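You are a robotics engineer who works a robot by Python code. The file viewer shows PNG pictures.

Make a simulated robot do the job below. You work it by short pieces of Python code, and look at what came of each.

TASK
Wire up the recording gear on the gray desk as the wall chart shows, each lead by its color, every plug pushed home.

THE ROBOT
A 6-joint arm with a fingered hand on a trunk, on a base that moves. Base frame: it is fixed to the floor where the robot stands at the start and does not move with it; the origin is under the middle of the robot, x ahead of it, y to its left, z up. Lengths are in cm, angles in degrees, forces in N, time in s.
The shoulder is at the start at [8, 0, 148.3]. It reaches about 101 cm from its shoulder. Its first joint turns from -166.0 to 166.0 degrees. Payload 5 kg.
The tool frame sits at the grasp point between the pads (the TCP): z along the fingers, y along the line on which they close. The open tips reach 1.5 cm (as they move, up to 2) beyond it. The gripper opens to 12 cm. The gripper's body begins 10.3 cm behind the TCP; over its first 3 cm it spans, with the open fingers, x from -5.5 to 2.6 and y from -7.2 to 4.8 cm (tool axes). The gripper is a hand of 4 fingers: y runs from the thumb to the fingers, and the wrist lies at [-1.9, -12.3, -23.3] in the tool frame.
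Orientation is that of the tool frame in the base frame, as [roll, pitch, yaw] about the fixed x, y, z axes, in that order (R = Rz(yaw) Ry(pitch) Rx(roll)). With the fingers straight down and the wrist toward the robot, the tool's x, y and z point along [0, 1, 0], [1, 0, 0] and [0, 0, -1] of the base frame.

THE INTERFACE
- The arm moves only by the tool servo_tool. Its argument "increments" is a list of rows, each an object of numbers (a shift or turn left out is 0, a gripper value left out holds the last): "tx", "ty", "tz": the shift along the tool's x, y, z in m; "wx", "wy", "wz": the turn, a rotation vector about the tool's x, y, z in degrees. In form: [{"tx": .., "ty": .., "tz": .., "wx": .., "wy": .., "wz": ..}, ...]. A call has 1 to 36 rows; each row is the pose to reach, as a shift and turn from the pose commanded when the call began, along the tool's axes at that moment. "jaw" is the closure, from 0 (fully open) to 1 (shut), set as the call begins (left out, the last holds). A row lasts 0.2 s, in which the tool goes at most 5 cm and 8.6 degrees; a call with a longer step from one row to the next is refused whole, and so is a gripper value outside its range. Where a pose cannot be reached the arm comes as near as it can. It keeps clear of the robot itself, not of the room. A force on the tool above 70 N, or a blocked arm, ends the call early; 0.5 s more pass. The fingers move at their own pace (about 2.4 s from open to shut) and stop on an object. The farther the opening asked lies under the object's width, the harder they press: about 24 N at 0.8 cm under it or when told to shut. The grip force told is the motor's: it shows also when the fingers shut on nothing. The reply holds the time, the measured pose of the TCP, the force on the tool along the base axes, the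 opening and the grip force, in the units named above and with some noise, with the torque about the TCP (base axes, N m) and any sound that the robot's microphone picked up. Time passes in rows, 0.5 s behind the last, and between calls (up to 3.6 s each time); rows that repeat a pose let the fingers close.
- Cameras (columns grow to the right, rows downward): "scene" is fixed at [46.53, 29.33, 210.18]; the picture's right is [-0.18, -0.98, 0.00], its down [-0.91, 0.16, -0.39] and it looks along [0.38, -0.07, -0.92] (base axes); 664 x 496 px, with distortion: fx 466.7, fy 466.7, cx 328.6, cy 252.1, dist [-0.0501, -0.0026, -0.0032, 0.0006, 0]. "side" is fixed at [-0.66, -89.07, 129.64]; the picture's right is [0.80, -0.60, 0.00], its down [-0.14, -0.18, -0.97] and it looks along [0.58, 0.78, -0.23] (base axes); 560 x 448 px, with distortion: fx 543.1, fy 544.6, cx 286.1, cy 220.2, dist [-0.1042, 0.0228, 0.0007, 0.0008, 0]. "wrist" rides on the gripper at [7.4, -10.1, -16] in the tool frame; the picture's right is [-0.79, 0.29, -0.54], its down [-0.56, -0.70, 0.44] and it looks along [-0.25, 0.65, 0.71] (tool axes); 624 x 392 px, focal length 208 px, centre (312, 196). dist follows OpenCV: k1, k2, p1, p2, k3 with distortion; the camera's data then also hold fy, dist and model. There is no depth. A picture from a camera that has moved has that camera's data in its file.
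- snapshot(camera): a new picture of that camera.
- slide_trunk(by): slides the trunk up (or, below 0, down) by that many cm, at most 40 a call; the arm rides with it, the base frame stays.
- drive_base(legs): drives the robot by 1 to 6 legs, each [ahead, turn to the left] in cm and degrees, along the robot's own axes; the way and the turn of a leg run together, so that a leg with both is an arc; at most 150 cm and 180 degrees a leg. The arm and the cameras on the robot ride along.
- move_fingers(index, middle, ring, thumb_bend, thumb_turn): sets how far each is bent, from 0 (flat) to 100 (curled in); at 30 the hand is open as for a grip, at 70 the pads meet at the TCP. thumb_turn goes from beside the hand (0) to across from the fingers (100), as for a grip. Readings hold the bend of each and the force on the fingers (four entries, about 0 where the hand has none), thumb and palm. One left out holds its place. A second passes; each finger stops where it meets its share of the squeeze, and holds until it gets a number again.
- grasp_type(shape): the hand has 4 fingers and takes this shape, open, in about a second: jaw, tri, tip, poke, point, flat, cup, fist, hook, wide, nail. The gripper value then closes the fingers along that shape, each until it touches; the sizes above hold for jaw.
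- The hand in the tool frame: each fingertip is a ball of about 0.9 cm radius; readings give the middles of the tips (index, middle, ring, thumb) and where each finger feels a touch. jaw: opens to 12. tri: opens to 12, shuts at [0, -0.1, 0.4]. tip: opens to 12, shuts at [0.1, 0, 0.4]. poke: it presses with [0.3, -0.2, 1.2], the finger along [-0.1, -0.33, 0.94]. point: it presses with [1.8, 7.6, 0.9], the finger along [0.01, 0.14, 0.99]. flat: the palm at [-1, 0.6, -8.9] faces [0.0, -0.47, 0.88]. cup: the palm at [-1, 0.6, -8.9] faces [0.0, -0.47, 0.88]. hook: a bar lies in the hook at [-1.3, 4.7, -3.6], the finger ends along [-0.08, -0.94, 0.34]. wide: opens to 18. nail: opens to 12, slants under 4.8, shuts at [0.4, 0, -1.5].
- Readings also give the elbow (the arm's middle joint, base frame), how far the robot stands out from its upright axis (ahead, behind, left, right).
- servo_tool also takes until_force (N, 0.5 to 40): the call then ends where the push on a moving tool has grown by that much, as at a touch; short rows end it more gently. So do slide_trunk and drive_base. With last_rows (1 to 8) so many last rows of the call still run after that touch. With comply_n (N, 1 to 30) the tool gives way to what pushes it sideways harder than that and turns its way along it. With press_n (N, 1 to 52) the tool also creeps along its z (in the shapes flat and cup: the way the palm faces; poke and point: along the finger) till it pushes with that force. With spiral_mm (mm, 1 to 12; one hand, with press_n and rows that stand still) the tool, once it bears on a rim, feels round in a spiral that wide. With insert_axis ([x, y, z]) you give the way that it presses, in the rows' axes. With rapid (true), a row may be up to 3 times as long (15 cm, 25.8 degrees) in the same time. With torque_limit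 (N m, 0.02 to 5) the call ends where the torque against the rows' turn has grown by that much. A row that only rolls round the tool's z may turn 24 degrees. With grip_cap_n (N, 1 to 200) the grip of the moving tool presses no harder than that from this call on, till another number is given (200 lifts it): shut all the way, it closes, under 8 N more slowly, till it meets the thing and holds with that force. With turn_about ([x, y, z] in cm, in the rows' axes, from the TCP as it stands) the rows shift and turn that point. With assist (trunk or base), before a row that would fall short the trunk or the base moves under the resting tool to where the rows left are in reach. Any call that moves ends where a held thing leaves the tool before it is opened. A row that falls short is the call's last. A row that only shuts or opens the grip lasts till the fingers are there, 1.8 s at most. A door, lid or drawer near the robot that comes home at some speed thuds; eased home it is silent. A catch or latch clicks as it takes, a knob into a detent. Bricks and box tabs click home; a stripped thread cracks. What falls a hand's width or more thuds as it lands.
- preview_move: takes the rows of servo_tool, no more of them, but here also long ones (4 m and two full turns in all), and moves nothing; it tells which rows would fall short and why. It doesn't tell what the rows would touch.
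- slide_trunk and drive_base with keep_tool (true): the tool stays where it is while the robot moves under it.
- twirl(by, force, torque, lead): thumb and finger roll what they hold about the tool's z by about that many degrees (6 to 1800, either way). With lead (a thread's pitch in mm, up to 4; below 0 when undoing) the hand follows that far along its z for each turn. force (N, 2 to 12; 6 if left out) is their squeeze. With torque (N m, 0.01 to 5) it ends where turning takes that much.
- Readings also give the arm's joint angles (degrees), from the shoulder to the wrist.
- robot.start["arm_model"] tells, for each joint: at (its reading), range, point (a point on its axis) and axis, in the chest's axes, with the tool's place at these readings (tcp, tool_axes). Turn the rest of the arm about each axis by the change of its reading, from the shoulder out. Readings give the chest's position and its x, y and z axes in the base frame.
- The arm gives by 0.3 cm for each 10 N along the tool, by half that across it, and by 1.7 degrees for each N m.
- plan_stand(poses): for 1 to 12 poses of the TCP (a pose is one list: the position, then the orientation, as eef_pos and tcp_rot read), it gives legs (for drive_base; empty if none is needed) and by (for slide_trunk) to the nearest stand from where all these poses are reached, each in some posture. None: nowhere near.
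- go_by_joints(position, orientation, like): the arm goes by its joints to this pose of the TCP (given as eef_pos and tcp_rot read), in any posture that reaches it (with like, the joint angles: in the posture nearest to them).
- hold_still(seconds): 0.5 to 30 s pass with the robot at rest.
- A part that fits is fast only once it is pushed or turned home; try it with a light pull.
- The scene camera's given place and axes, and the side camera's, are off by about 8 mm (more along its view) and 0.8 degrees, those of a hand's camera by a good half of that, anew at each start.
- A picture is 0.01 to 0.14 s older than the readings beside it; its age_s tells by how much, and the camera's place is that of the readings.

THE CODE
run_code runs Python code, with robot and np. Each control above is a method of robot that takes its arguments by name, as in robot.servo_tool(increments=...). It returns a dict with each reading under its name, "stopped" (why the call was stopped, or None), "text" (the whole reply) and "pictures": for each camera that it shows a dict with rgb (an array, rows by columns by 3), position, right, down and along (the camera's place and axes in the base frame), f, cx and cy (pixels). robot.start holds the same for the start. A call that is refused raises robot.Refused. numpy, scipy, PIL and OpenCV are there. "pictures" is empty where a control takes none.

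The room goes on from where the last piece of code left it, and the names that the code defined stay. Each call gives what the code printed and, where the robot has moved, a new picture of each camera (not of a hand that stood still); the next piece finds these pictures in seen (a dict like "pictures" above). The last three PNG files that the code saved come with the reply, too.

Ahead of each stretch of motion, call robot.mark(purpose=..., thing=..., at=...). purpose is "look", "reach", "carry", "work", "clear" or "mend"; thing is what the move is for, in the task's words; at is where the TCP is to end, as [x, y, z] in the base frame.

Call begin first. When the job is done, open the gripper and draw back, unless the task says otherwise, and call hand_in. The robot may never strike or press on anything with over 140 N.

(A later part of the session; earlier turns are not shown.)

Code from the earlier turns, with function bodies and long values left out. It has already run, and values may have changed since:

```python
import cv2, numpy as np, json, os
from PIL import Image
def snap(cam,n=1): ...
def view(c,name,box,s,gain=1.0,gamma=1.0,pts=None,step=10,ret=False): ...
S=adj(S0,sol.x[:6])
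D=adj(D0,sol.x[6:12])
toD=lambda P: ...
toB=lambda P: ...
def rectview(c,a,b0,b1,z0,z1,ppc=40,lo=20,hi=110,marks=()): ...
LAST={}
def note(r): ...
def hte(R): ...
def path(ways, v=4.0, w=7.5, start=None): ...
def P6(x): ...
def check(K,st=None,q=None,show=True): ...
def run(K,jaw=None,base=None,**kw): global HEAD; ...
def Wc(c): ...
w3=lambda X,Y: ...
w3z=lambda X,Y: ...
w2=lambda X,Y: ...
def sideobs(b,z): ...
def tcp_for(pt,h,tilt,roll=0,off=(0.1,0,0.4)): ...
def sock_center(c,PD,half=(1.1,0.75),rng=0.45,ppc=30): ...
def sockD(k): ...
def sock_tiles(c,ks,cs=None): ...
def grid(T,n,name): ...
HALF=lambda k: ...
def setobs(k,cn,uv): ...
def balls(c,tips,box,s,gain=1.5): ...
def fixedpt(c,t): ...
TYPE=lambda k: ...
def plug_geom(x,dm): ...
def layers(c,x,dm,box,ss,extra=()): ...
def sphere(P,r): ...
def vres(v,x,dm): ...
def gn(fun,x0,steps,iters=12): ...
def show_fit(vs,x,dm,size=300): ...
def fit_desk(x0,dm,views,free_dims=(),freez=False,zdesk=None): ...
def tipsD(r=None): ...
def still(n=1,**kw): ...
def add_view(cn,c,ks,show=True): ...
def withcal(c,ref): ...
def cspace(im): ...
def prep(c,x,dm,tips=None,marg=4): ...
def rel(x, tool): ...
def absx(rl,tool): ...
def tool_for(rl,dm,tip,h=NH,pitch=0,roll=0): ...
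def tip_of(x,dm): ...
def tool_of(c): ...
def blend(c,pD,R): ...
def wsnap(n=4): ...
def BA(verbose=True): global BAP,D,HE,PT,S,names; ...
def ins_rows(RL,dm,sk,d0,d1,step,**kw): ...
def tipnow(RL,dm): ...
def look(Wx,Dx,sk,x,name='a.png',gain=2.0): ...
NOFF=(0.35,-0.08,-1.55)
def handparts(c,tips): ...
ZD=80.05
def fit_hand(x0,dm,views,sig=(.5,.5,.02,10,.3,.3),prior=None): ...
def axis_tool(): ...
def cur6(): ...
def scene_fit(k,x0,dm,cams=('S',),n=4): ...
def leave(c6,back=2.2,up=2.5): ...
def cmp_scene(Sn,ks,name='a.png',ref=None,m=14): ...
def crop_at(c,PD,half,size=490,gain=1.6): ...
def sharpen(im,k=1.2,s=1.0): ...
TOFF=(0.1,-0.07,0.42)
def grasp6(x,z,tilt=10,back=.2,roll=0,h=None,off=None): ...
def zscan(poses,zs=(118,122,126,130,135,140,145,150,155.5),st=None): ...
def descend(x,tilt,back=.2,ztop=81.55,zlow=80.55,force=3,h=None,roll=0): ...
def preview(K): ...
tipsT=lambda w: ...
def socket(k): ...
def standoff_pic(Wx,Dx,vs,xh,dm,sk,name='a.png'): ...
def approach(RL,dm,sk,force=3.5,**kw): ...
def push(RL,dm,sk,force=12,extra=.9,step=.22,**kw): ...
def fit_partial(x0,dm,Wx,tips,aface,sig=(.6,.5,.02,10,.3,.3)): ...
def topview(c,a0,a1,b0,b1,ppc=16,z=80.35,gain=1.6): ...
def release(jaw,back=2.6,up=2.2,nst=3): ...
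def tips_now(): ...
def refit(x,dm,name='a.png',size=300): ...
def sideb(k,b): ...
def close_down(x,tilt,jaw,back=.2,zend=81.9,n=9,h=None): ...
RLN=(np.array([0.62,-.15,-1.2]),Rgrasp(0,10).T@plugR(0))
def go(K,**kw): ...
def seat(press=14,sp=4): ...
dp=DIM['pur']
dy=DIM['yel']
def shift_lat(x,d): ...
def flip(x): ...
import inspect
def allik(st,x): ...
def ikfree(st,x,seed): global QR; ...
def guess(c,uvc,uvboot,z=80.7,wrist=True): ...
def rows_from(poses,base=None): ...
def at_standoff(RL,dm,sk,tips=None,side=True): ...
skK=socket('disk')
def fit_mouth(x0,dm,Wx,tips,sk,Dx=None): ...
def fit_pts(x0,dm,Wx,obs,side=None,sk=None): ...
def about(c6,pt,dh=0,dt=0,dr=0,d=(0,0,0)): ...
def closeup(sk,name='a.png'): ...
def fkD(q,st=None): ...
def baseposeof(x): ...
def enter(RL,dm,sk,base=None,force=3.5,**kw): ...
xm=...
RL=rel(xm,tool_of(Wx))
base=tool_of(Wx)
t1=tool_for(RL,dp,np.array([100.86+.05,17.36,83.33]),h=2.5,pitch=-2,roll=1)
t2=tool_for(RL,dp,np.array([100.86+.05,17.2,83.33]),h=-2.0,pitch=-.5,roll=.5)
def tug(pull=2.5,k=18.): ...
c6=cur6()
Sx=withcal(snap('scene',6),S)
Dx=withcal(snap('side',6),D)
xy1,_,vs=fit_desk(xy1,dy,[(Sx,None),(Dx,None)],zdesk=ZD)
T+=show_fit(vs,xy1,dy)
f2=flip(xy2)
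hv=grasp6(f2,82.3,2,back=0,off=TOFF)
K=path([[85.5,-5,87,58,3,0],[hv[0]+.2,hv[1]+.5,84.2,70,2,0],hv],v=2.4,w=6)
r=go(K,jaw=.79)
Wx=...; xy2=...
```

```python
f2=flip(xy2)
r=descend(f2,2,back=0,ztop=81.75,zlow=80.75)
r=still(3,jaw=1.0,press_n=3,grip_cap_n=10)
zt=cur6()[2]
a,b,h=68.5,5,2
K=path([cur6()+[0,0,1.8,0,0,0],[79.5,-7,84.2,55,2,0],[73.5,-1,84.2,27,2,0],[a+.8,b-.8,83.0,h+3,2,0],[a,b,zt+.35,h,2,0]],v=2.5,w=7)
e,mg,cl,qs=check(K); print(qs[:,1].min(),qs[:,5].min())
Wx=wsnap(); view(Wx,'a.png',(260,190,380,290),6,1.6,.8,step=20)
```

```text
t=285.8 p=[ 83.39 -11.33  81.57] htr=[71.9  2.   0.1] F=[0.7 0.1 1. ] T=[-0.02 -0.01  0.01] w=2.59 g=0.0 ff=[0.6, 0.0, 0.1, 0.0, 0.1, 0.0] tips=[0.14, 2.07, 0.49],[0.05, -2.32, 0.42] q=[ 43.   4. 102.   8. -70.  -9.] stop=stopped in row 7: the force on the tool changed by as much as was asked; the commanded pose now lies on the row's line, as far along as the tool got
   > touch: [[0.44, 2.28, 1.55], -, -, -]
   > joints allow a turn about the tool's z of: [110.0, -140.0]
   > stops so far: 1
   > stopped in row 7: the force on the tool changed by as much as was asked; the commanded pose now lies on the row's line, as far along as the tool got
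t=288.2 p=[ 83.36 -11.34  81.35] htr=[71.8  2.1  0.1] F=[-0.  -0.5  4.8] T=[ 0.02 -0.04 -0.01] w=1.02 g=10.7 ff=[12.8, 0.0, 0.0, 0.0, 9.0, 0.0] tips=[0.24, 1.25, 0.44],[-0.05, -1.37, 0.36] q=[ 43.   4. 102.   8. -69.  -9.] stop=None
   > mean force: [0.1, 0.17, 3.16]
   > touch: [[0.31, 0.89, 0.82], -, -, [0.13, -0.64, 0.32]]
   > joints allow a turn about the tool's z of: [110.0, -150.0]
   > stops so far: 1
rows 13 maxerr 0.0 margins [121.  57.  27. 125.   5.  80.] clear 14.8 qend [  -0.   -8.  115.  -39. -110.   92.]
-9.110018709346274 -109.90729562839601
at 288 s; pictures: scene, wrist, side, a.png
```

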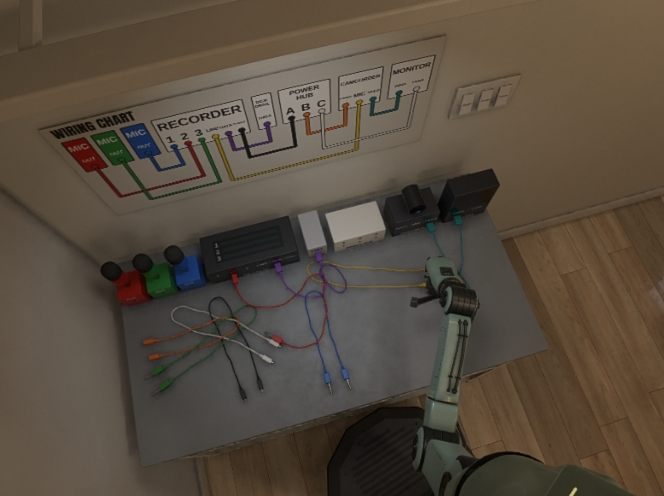

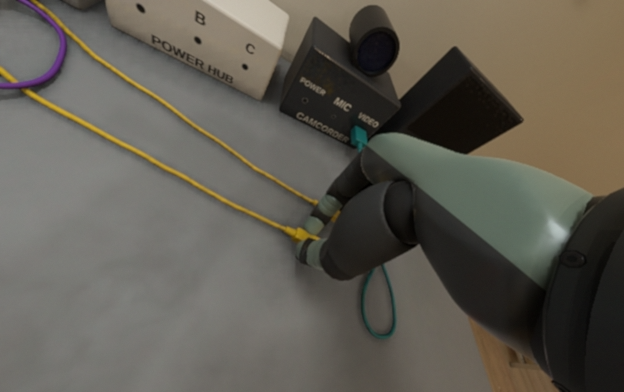

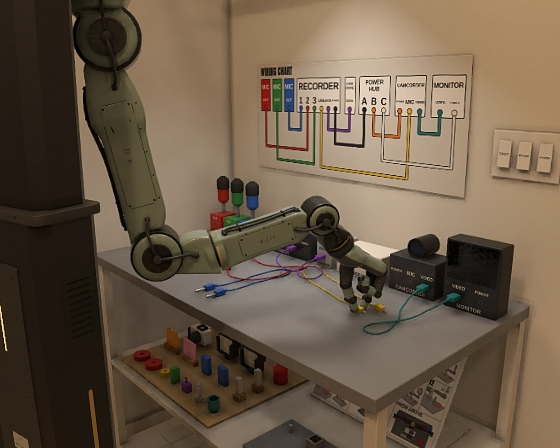

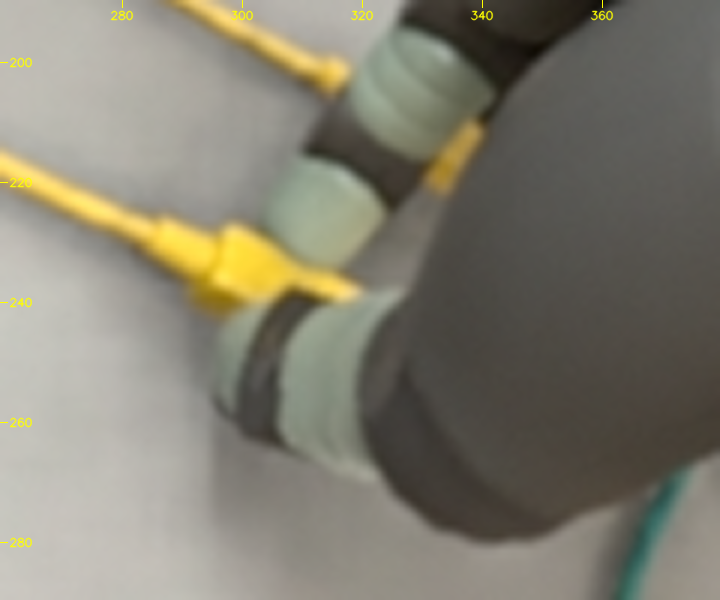

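```python
robot.mark(purpose='carry',thing='yellow lead plug, turned for a better grip',at=toB([a,b,81.5]).round(1).tolist())
r=go(K)
def setdown(dz=.6,force=2.5):
    c6=cur6(); return run(np.array([c6-[0,0,d,0,0,0] for d in np.arange(.17,dz+.01,.17)]),until_force=force)
if r and LAST['gripper_width']>.5:
    r=setdown(.7)
    robot.mark(purpose='clear',thing='yellow lead plug',at=toB([a+3,b-3,85.5]).round(1).tolist())
    c6=cur6(); K=np.vstack([[c6]*3,path([c6+[.2,-.2,2.2,0,0,0],[74,-1,85.5,28,2,0]],v=2.2,w=7)])
    r=run(K,jaw=.79)
Sx=withcal(snap('scene',6),S); Image.fromarray(topview(Sx,55,105,-30,55,ppc=14)).save('a.png')
Wx=wsnap()
```

```text
rows 13 maxerr 0.0 margins [121.  57.  27. 125.   5.  80.] clear 14.8 qend [  -0.   -8.  115.  -39. -110.   92.]
t=291.3 p=[68.34  5.11 81.52] htr=[ 2.   1.8 -0.1] F=[-0.3 -0.7  0.1] T=[0.02 0.04 0.01] w=0.96 g=10.5 ff=[8.3, 0.0, 0.1, 0.1, 8.1, 0.0] tips=[0.17, 1.33, 0.48],[0.12, -1.24, 0.18] q=[  -0.   -9.  115.  -39. -110.   92.] stop=None
   > touch: [[0.24, 0.68, 0.39], -, -, [0.07, -0.59, 0.31]]
   > joints allow a turn about the tool's z of: [0.0, -20.0]
   > stops so far: 1
t=292.3 p=[68.36  5.11 81.48] htr=[ 2.   1.7 -0. ] F=[0.4 0.3 0.3] T=[0.01 0.01 0.  ] w=0.96 g=10.4 ff=[8.4, 0.0, 0.0, 0.1, 8.2, 0.0] tips=[0.17, 1.33, 0.48],[0.12, -1.24, 0.18] q=[  -0.   -8.  115.  -39. -110.   92.] stop=stopped in row 3: the force on the tool changed by as much as was asked; the commanded pose now lies on the row's line, as far along as the tool got
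   > touch: [[0.19, 0.63, 0.42], -, -, [0.1, -0.58, 0.31]]
   > joints allow a turn about the tool's z of: [0.0, -20.0]
   > stops so far: 1
   > stopped in row 3: the force on the tool changed by as much as was asked; the commanded pose now lies on the row's line, as far along as the tool got
t=295.7 p=[73.91 -1.3  85.73] htr=[28.   2.1 -0.1] F=[ 0.9 -0.5 -0.1] T=[-0.02  0.01  0.02] w=2.27 g=0.0 ff=[0.0, 0.0, 0.1, 0.0, 0.1, 0.0] tips=[0.11, 2.11, 0.47],[-0.06, -2.24, 0.24] q=[ 16.  -8. 122. -31. -92.  55.] stop=None
   > joints allow a turn about the tool's z of: [30.0, -130.0]
   > stops so far: 1
at 296 s; pictures: scene, wrist, side, a.png
```

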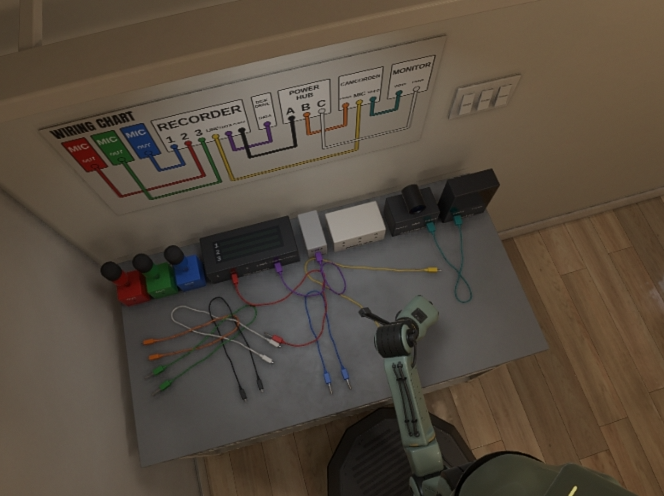

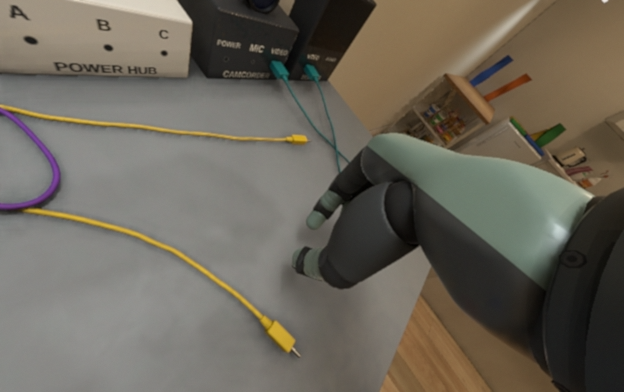

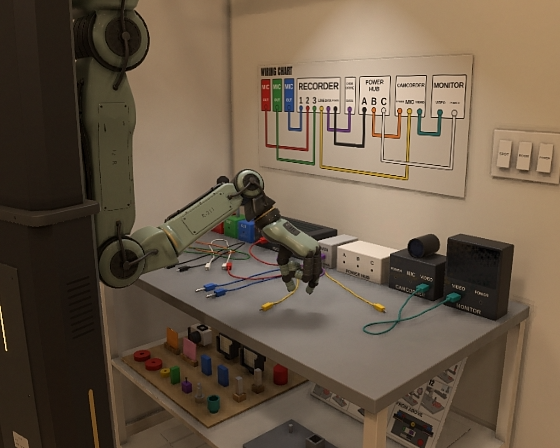

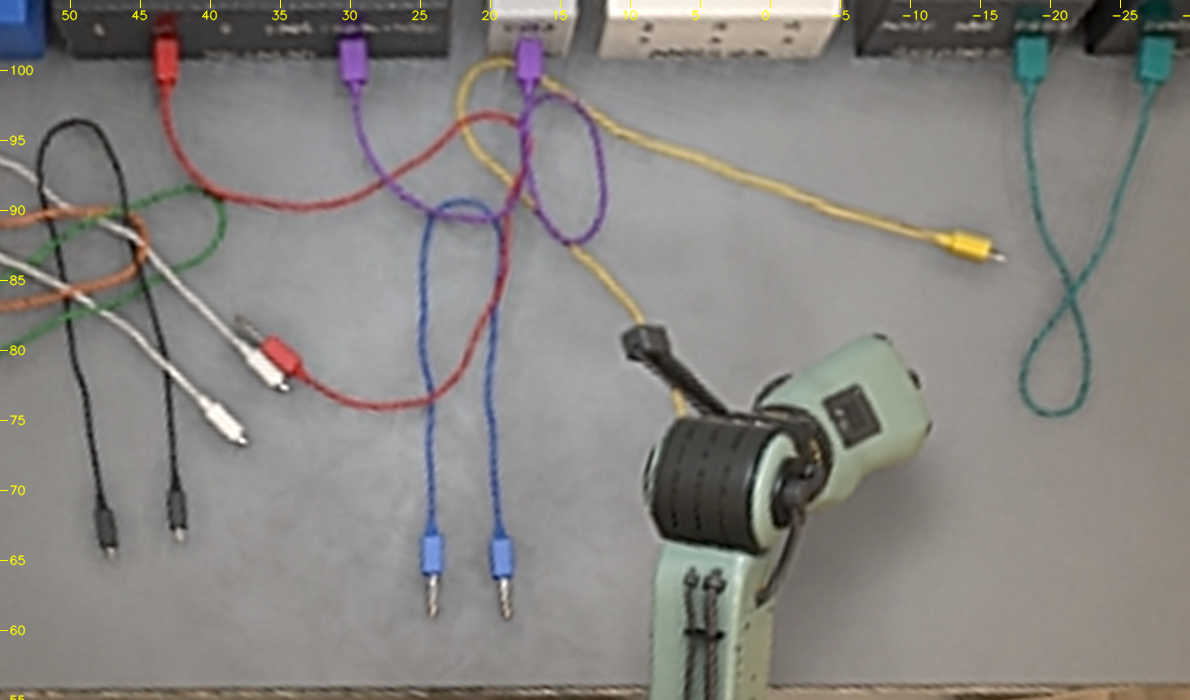

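```python
g=guess(Wx,(281,336),(267,322)); xy2,_,vs=fit_desk(g,dy,[(Wx,tips_now())],zdesk=ZD); print(xy2.round(2))
skM=socket('camM'); print(skM)
zscan([('setdown165',np.array([86,-9,81.5,165,2,0])),('setdown175',np.array([86,-9,81.5,175,2,0])),('A-20',grasp6(np.array([86,-9,0,-20]),80.5,10,off=NOFF)),('A-45',grasp6(np.array([85,-11,0,-45]),80.5,10,off=NOFF)),
 ('camM',tool_for(RLN,dy,skM+[1.6,0,0],roll=-10)),('camM so',tool_for(RLN,dy,skM+[-3,0,0],roll=-10))],zs=(137,139.7,142,144,146,148))
f1=flip(xy1); hv=grasp6(f1,82.3,2,back=0,off=TOFF)
K=path([[82.5,-9.5,85.5,58,2,0],[hv[0]-.3,hv[1]+.3,84,72,2,0],hv],v=2.6,w=6.5)
robot.mark(purpose='reach',thing='second yellow plug',at=toB(hv[:3]).round(1).tolist())
r=go(K)
if r: xy1,Wx=refit(xy1,dy)
```

```text
[  68.21    4.35   80.52 -168.5     0.      0.  ]
[100.99628788 -13.14175823  83.33      ]
setdown165 137:8/11 139.7:12/11 142:15/11 144:19/11 146:22/11 148:26/11
setdown175 137:5/10 139.7:9/10 142:13/10 144:17/10 146:21/10 148:15/10
A-20 137:15/8 139.7:19/8 142:22/8 144:25/8 146:27/8 148:30/8
A-45 137:5/4 139.7:8/4 142:12/4 144:15/4 146:18/4 148:22/4
camM 137:35/4 139.7:39/4 142:38/4 144:33/4 146:25/4 148:15/4
camM so 137:32/5 139.7:35/5 142:38/5 144:41/5 146:43/5 148:38/5
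rows 9 maxerr 0.0 margins [119.  58.  26. 135.  26. 121.] clear 15.8 qend [ 45.  11.  94.  10. -70. -13.]
t=298.0 p=[ 87.62 -14.02  82.69] htr=[73.9  2.3 -0.2] F=[-1.1  0.   0.1] T=[-0.03 -0.02  0.01] w=2.27 g=0.1 ff=[0.1, 0.0, 0.0, 0.0, 0.1, 0.0] tips=[0.11, 2.11, 0.47],[-0.06, -2.24, 0.24] q=[ 44.  11.  94.  10. -69. -12.] stop=None
   > joints allow a turn about the tool's z of: [150.0, -120.0]
   > stops so far: 1
refit [  87.31  -14.34   80.52 -106.59    0.      0.  ] moved [-0.05 -0.29 -0.76]
at 298 s; pictures: scene, wrist, side, a.png
```

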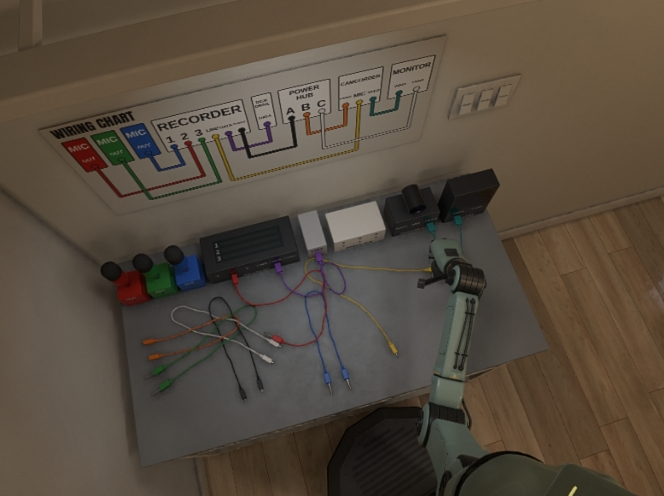

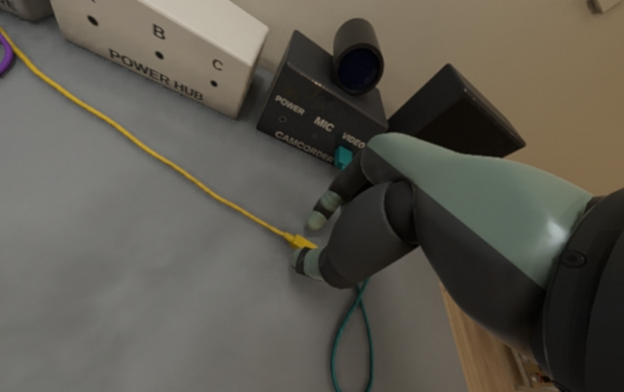

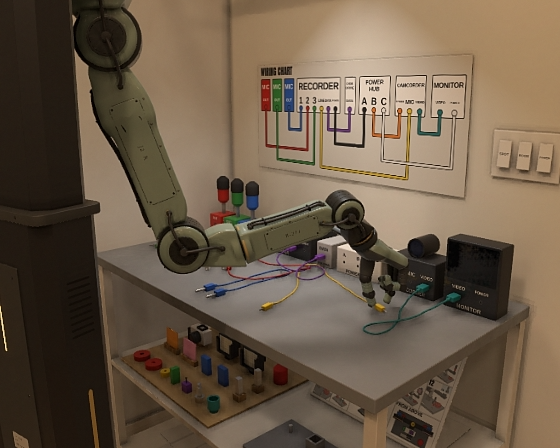

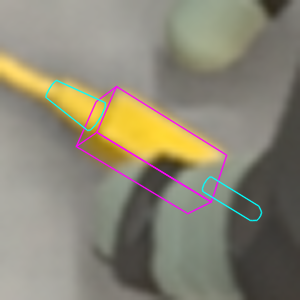

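```python
f1=flip(xy1)
r=descend(f1,2,back=0,ztop=81.75,zlow=80.75)
r=still(3,jaw=1.0,press_n=3,grip_cap_n=10)
zt=cur6()[2]; a,b,h=85.5,-9.5,170
K=path([cur6()+[-.2,0,1.6,0,0,0],[81,-12.5,83.2,95,2,0],[77.5,-10,83.2,125,2,0],[80.5,-9.3,83.0,158,2,0],[a-.8,b,82.6,h-1,2,0],[a,b,zt+.4,h,2,0]],v=2.4,w=7)
if LAST['gripper_width']>.6:
    robot.mark(purpose='carry',thing='second yellow plug, turned for a better grip',at=toB([a,b,81.5]).round(1).tolist())
    r=go(K)
    if r and LAST['gripper_width']>.5:
        r=setdown(.8)
Sx=withcal(snap('scene',6),S); Image.fromarray(topview(Sx,55,105,-30,55,ppc=14)).save('a.png')
```

```text
t=300.3 p=[ 87.28 -14.51  81.62] htr=[73.5  1.8  0.1] F=[ 0.5 -0.1  0.9] T=[ 0.01 -0.05  0.  ] w=2.41 g=0.1 ff=[1.2, 0.0, 0.1, 0.0, 0.0, 0.0] tips=[0.08, 2.15, 0.52],[-0.06, -2.24, 0.24] q=[ 44.  11.  93.   9. -68. -12.] stop=stopped in row 9: the force on the tool changed by as much as was asked; the commanded pose now lies on the row's line, as far along as the tool got
   > touch: [[0.46, 2.48, 1.51], -, -, -]
   > joints allow a turn about the tool's z of: [150.0, -110.0]
   > stops so far: 1
   > stopped in row 9: the force on the tool changed by as much as was asked; the commanded pose now lies on the row's line, as far along as the tool got
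t=302.4 p=[ 87.29 -14.53  81.63] htr=[73.5  1.8  0.1] F=[ 1.5 -0.6  3.2] T=[ 0.01 -0.05  0.01] w=0.35 g=10.2 ff=[12.6, 0.1, 0.0, 0.0, 10.6, 0.1] tips=[0.21, 0.94, 0.49],[0.02, -1.59, 0.41] q=[ 44.  11.  93.   9. -68. -12.] stop=None
   > mean force: [0.07, -0.17, 3.01]
   > touch: [[0.2, 0.55, 0.68], -, -, [-0.07, -0.75, 0.39]]
   > joints allow a turn about the tool's z of: [150.0, -110.0]
   > stops so far: 1
at 302 s; pictures: scene, wrist, side, a.png
```

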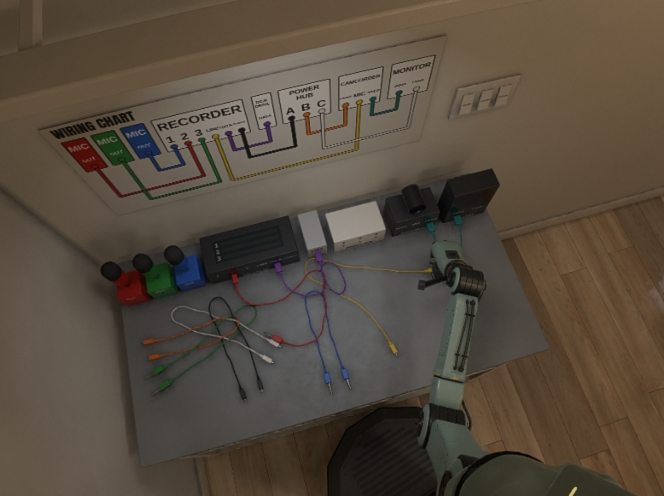

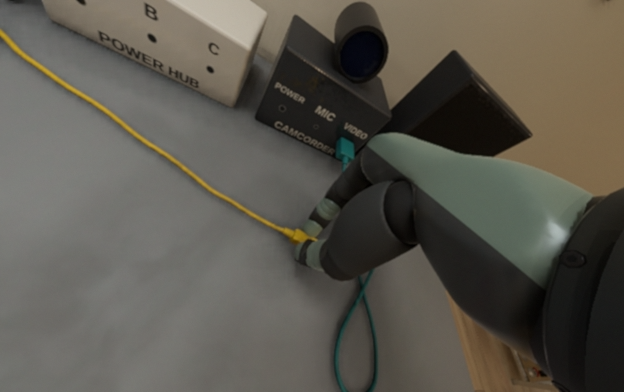

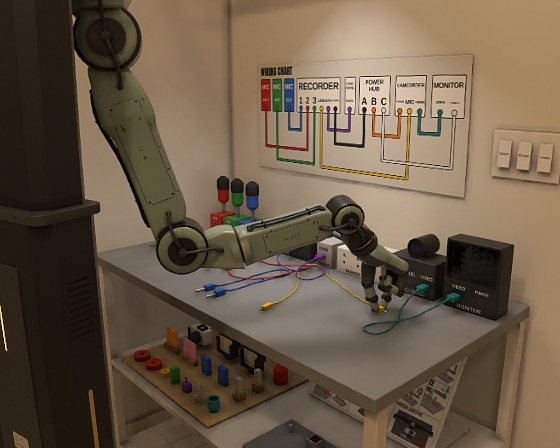

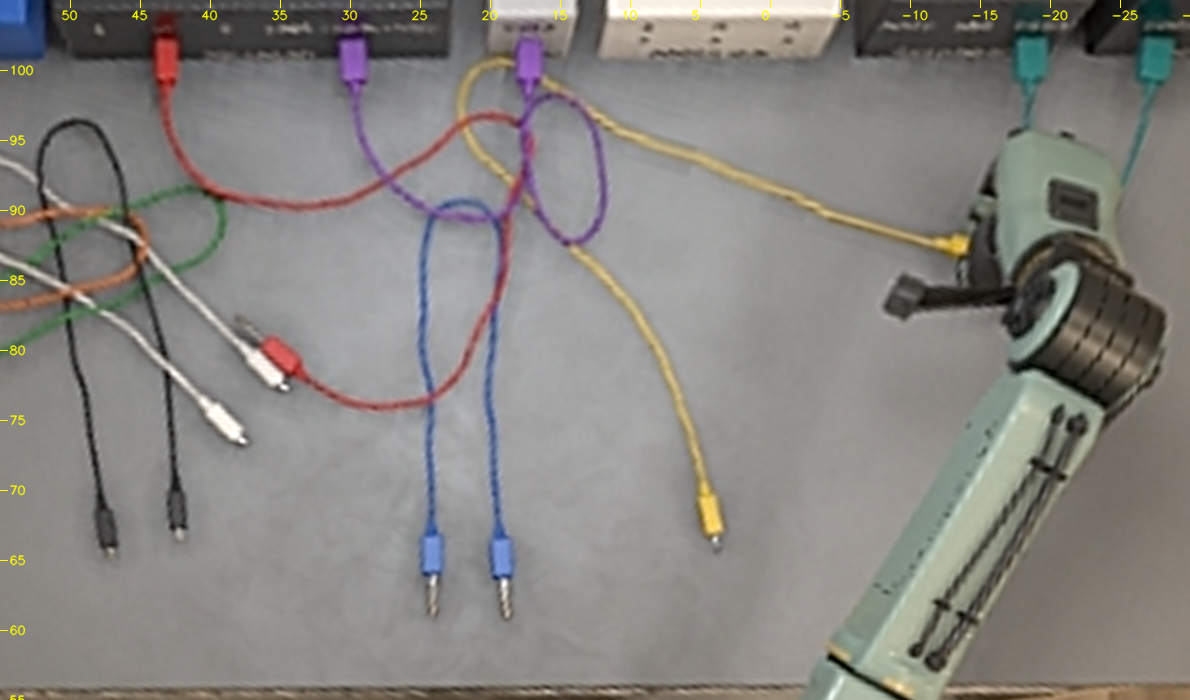

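```python
Wx=wsnap(); i1=view(Wx,'',(260,190,380,290),5,1.6,.8,step=20,ret=True)
robot.mark(purpose='carry',thing='second yellow plug, turned for a better grip',at=toB([a,b,81.5]).round(1).tolist())
r=go(K)
Wx=wsnap(); i2=view(Wx,'',(260,190,380,290),5,1.6,.8,step=20,ret=True); Image.fromarray(np.hstack([i1,i2])).save('b.png')
if r and LAST['finger forces'][0]>4: r=setdown(.9)
Sx=withcal(snap('scene',6),S); Image.fromarray(topview(Sx,55,105,-30,55,ppc=14)).save('a.png')
```

```text
rows 17 maxerr 0.0 margins [109.  73.  46. 126.   7.  68.] clear 11.4 qend [  47.   33.   59.   35. -106. -104.]
t=306.3 p=[85.52 -9.43 81.82] htr=[1.704e+02 2.200e+00 1.000e-01] F=[-0.5  0.2  0.2] T=[-0.01 -0.08  0.02] w=0.35 g=10.6 ff=[10.5, 0.0, 0.0, 0.0, 10.5, 0.0] tips=[0.21, 0.94, 0.49],[0.02, -1.59, 0.41] q=[  46.   33.   59.   35. -106. -105.] stop=None
   > touch: [[0.12, 0.45, 0.53], -, -, [-0.04, -0.73, 0.41]]
   > joints allow a turn about the tool's z of: [210.0, -50.0]
   > stops so far: 1
t=307.4 p=[85.43 -9.49 81.65] htr=[170.2   2.1   0. ] F=[ 0.3 -0.5  1.4] T=[ 0.01 -0.02 -0.02] w=0.28 g=10.0 ff=[9.8, 0.0, 0.0, 0.0, 10.0, 0.0] tips=[0.19, 1.12, 0.61],[0.15, -1.5, 0.37] q=[  46.   33.   59.   35. -106. -105.] stop=stopped in row 3: the force on the tool changed by as much as was asked; the commanded pose now lies on the row's line, as far along as the tool got
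   > touch: [[0.21, 0.38, 0.65], -, -, [0.14, -0.67, 0.41]]
   > joints allow a turn about the tool's z of: [210.0, -50.0]
   > stops so far: 1
   > stopped in row 3: the force on the tool changed by as much as was asked; the commanded pose now lies on the row's line, as far along as the tool got
at 307 s; pictures: scene, wrist, side, b.png, a.png
```

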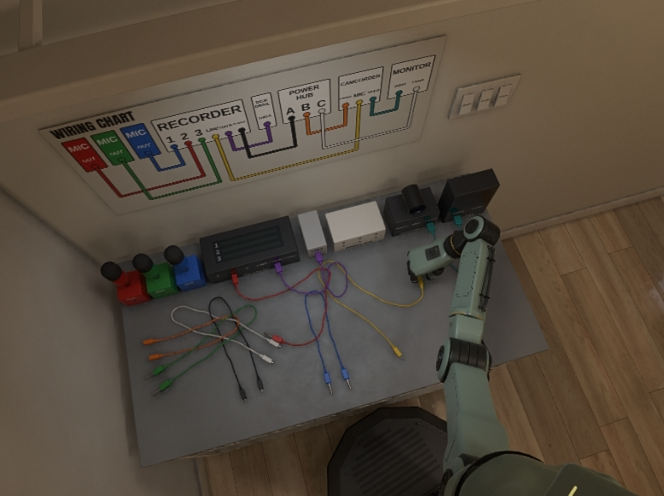

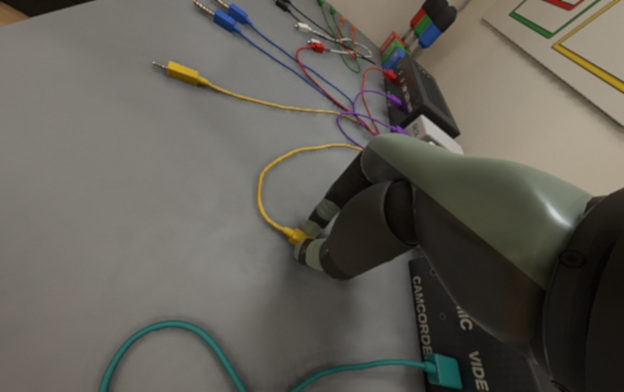

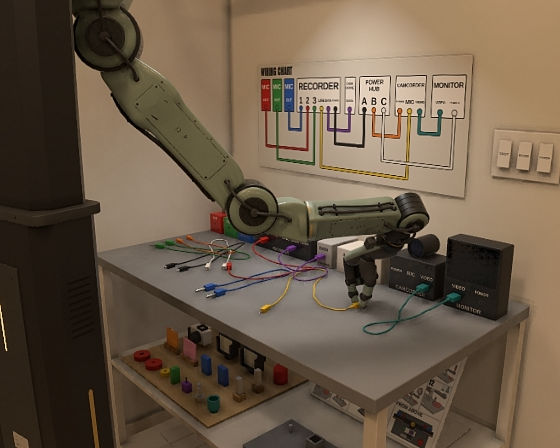

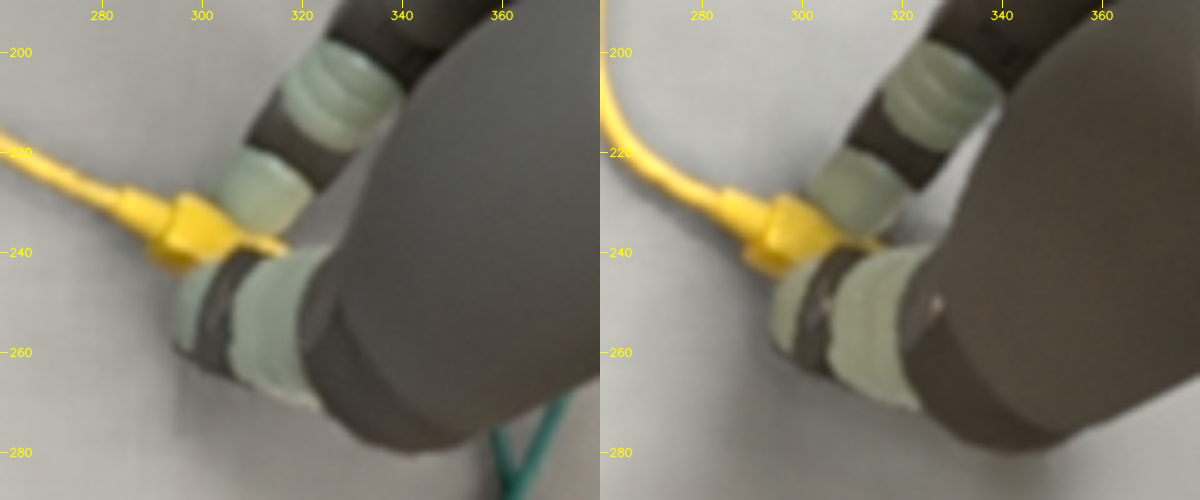

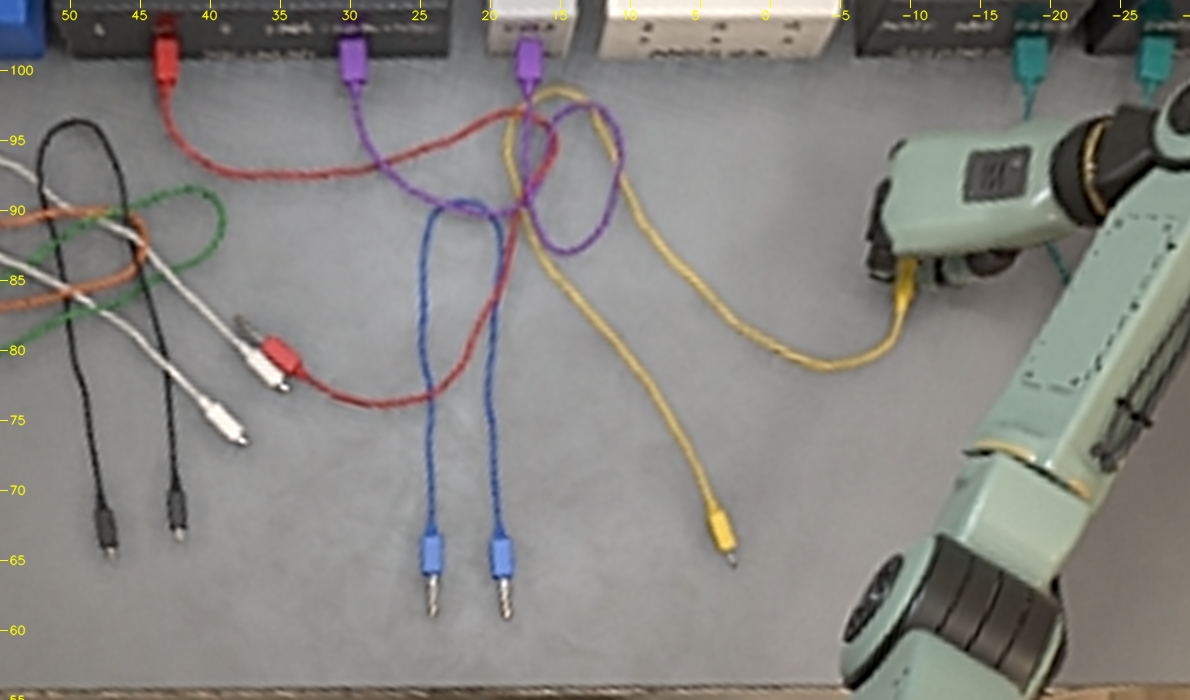

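```python
Wm=wsnap(8); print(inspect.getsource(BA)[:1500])
cc=Wc(Wm); im=rectview(cc,101.0,-9,-21,80,89,ppc=60,lo=20,hi=110,marks=[(skM[1],skM[2]),(socket('camV')[1],83.33)]); Image.fromarray(im).save('b.png')
robot.mark(purpose='clear',thing='second yellow plug',at=toB([85,-9.5,86]).round(1).tolist())
c6=cur6(); K=np.vstack([[c6]*3,path([c6+[0,0,2.0,-1,0,0],[85,-9.5,85.6,135,4,0],[84.5,-9.5,86,70,8,0]],v=2.2,w=8)]); check(K)
r=run(K,jaw=.79,grip_cap_n=200)
Sx=withcal(snap('scene',6),S); Image.fromarray(topview(Sx,55,105,-30,55,ppc=14)).save('a.png')
Wx=wsnap()
```

```text
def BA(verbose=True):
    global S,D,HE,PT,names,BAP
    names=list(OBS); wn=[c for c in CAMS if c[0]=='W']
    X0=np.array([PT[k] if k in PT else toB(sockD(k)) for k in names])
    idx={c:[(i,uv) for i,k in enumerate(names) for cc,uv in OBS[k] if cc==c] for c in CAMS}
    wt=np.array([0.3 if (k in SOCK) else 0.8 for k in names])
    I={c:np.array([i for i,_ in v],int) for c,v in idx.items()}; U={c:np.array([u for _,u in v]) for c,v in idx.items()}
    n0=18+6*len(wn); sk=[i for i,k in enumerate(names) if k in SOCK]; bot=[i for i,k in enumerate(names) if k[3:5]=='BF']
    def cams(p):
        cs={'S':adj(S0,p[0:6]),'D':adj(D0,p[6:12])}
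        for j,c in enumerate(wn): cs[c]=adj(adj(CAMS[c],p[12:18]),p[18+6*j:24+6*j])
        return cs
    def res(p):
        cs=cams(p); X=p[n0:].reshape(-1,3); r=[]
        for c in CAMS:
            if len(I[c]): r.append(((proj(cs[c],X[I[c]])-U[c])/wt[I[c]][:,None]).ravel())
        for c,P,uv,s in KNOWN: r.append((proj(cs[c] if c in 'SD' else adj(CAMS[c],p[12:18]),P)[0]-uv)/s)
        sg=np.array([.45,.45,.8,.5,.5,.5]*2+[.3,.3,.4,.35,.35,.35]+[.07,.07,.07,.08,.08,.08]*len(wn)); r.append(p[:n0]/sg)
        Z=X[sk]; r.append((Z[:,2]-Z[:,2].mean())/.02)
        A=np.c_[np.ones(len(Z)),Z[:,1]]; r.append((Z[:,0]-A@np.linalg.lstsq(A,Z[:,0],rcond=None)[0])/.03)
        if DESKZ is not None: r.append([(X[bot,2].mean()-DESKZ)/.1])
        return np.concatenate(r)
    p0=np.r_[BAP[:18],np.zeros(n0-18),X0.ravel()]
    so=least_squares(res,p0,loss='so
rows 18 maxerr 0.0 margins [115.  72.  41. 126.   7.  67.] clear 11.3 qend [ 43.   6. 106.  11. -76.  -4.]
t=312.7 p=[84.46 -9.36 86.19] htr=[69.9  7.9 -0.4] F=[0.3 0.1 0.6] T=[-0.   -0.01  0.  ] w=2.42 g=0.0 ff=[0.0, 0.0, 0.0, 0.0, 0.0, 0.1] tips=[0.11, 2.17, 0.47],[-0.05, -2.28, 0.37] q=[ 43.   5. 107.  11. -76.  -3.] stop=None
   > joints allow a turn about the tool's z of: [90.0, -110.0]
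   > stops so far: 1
at 313 s; pictures: scene, wrist, side, b.png, a.png
```

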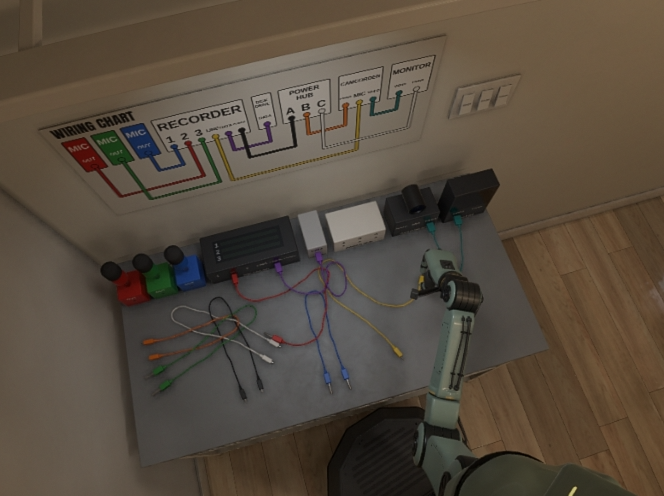

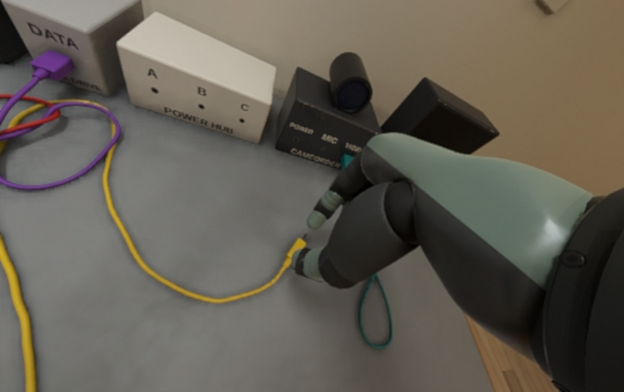

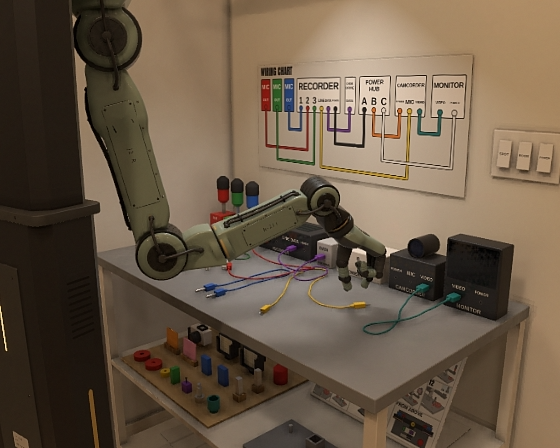

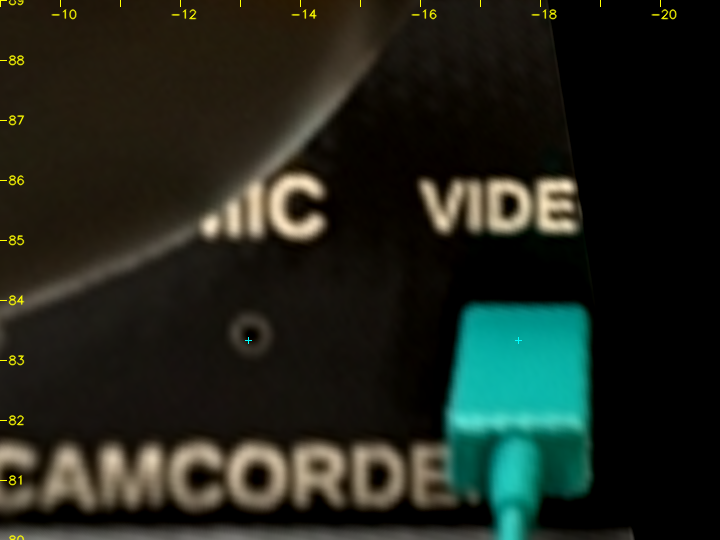

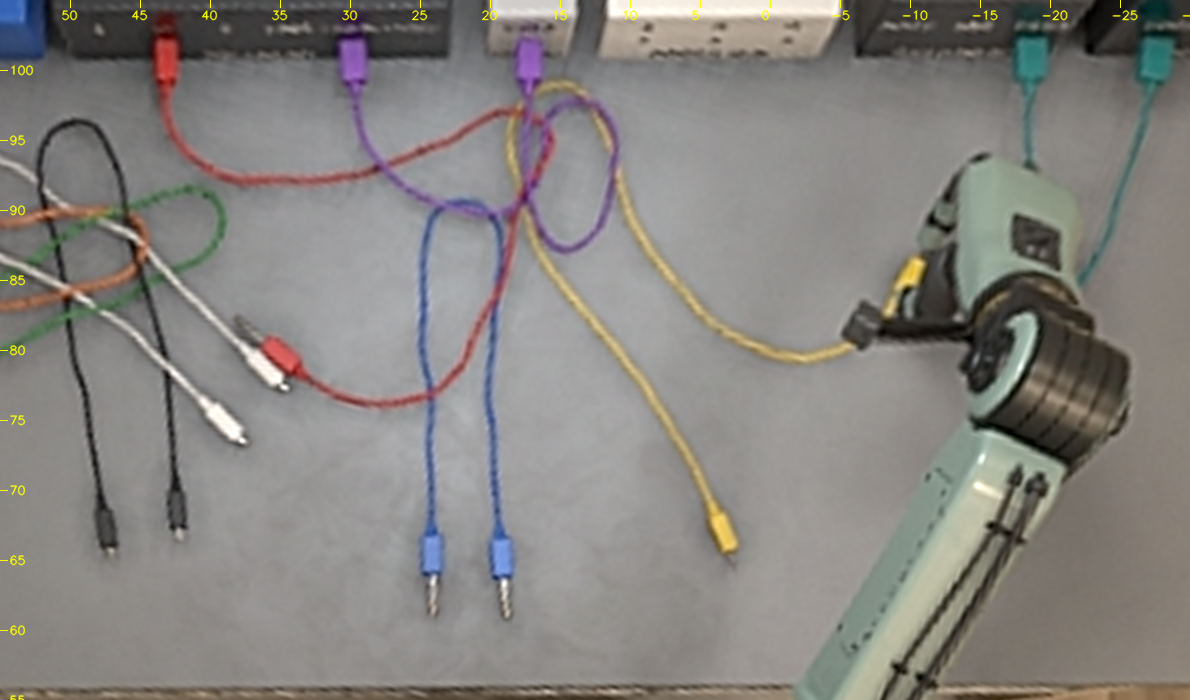

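```python
Dx=withcal(snap('side',6),D)
xy1,_,vs=fit_desk(np.array([85.5,-10,80.5,-30,0,0]),dy,[(Wx,tips_now()),(Dx,None)],zdesk=ZD); print(xy1.round(2)); grid(show_fit(vs,xy1,dy),2,'b.png')
BK=.5
hv=grasp6(xy1,82.1,10,back=BK,off=NOFF)
K=path([[84.8,-9.6,84,20,10,0],[hv[0],hv[1],81.6,hv[3]+8,10,0],hv],v=2.5,w=7.5)
robot.mark(purpose='reach',thing='second yellow plug',at=toB(hv[:3]).round(1).tolist())
r=note(robot.grasp_type(shape='nail'))
r=go(K,jaw=.78)
if r: xy1,Wx=refit(xy1,dy)
```

```text
[ 85.    -9.89  80.52 -31.27   0.     0.  ]
rows 15 maxerr 0.0 margins [122.  69.  39. 125.  11.  60.] clear 7.1 qend [  21.   19.   79.  -38. -104.  112.]
t=317.1 p=[84.5  -9.61 80.23] htr=[-31.4   9.7  -0.5] F=[0.  0.4 0. ] T=[0.   0.02 0.02] w=2.62 g=0.1 ff=[0.0, 0.0, 0.0, 0.0, 0.1, 0.0] tips=[0.47, 2.27, -1.47],[0.32, -2.38, -1.7] q=[  21.   19.   78.  -38. -104.  112.] stop=None
   > joints allow a turn about the tool's z of: [30.0, -250.0]
   > stops so far: 1
refit [ 85.15  -9.79  80.52 -32.73   0.     0.  ] moved [ 0.15  0.1  -1.46]
at 317 s; pictures: scene, wrist, side, b.png, a.png
```

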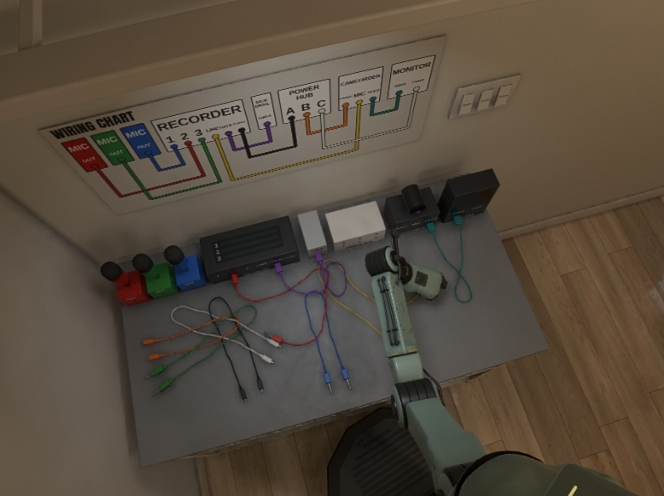

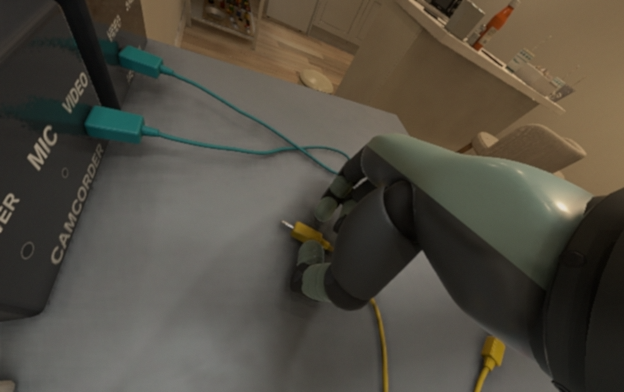

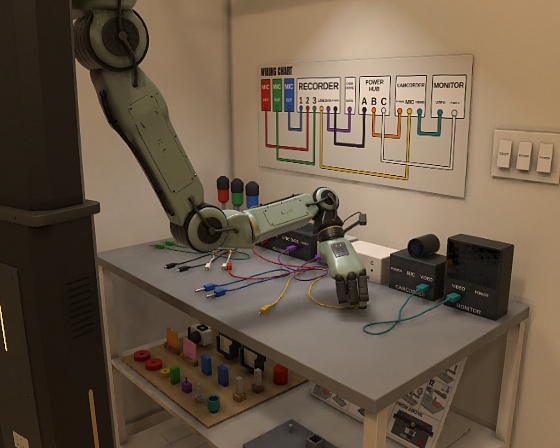

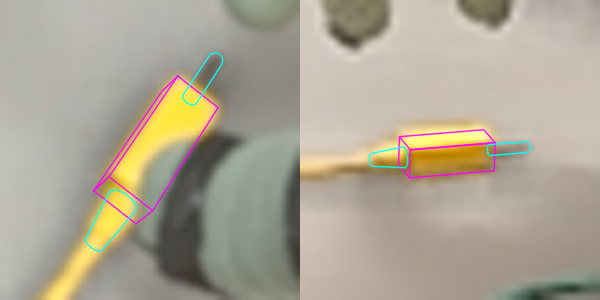

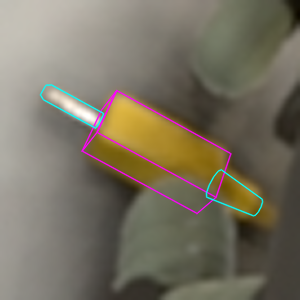

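```python
Wm2=wsnap(8); cc=Wc(Wm2)
im=rectview(cc,101.0,-6,-19,80,88,ppc=60,lo=25,hi=120,marks=[(skM[1],skM[2]),(socket('camP')[1],83.33)]); Image.fromarray(im).save('b.png'); print(toD(cc['position']).round(1),toD(Wc(Wm)['position']).round(1))
r=descend(xy1,10,back=BK)
r=still(2,jaw=1.0,press_n=3)
def inhand(x0,dm,tips=None,n=6):
    Wx=wsnap(n); tips=tips or (tipsN_(dm) if LAST['shape']=='nail' else tipsT(dm[1]-.3))
    xh,vs,c=fit_hand(x0,dm,[(Wx,tips)]); xh[4:6]=x0[4:6]
    return xh,Wx,vs
def tipsN_(dm):
    d=(1.7-dm[1])/2; return [[.45,1.45-d,-1.52],0,0,[.3,-1.82+d,-1.7]]
xh,Wx,vs=inhand(xy1,dy); RL=rel(xh,tool_of(Wx)); print(xh.round(2),RL[0].round(2)); grid(show_fit(vs,xh,dy,400),1,'a.png')
```

```text
[93.6 -3.  97.2] [ 77.2 -18.6  98.1]
t=319.2 p=[84.54 -9.6  79.39] htr=[-32.8  10.    0.5] F=[0.2 0.5 0.7] T=[-0.01  0.03  0.  ] w=2.71 g=0.0 ff=[1.1, 0.0, 0.0, 0.0, 0.2, 0.0] tips=[0.4, 2.29, -1.56],[0.32, -2.38, -1.7] q=[  21.   19.   76.  -37. -103.  115.] stop=stopped in row 7: the force on the tool changed by as much as was asked; the commanded pose now lies on the row's line, as far along as the tool got
   > touch: [[0.17, 2.24, -0.72], -, -, -]
   > joints allow a turn about the tool's z of: [50.0, -270.0]
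   > stops so far: 1
   > stopped in row 7: the force on the tool changed by as much as was asked; the commanded pose now lies on the row's line, as far along as the tool got
t=321.5 p=[84.56 -9.61 79.4 ] htr=[-32.8  10.    0.5] F=[-0.6  0.1  3.5] T=[-0.01  0.04 -0.01] w=0.58 g=24.4 ff=[20.9, 0.0, 0.0, 0.0, 20.4, 0.0] tips=[0.55, 1.12, -1.39],[0.28, -1.51, -1.67] q=[  21.   19.   76.  -37. -103.  115.] stop=None
   > mean force: [-0.89, 0.55, 3.36]
   > touch: [[0.19, 0.41, -0.94], -, -, [-0.02, -0.78, -1.29]]
   > joints allow a turn about the tool's z of: [50.0, -270.0]
   > stops so far: 1
[ 85.19  -9.78  80.52 -27.98   0.     0.  ] [ 0.81 -0.27 -1.03]
at 321 s; pictures: scene, wrist, side, b.png, a.png
```

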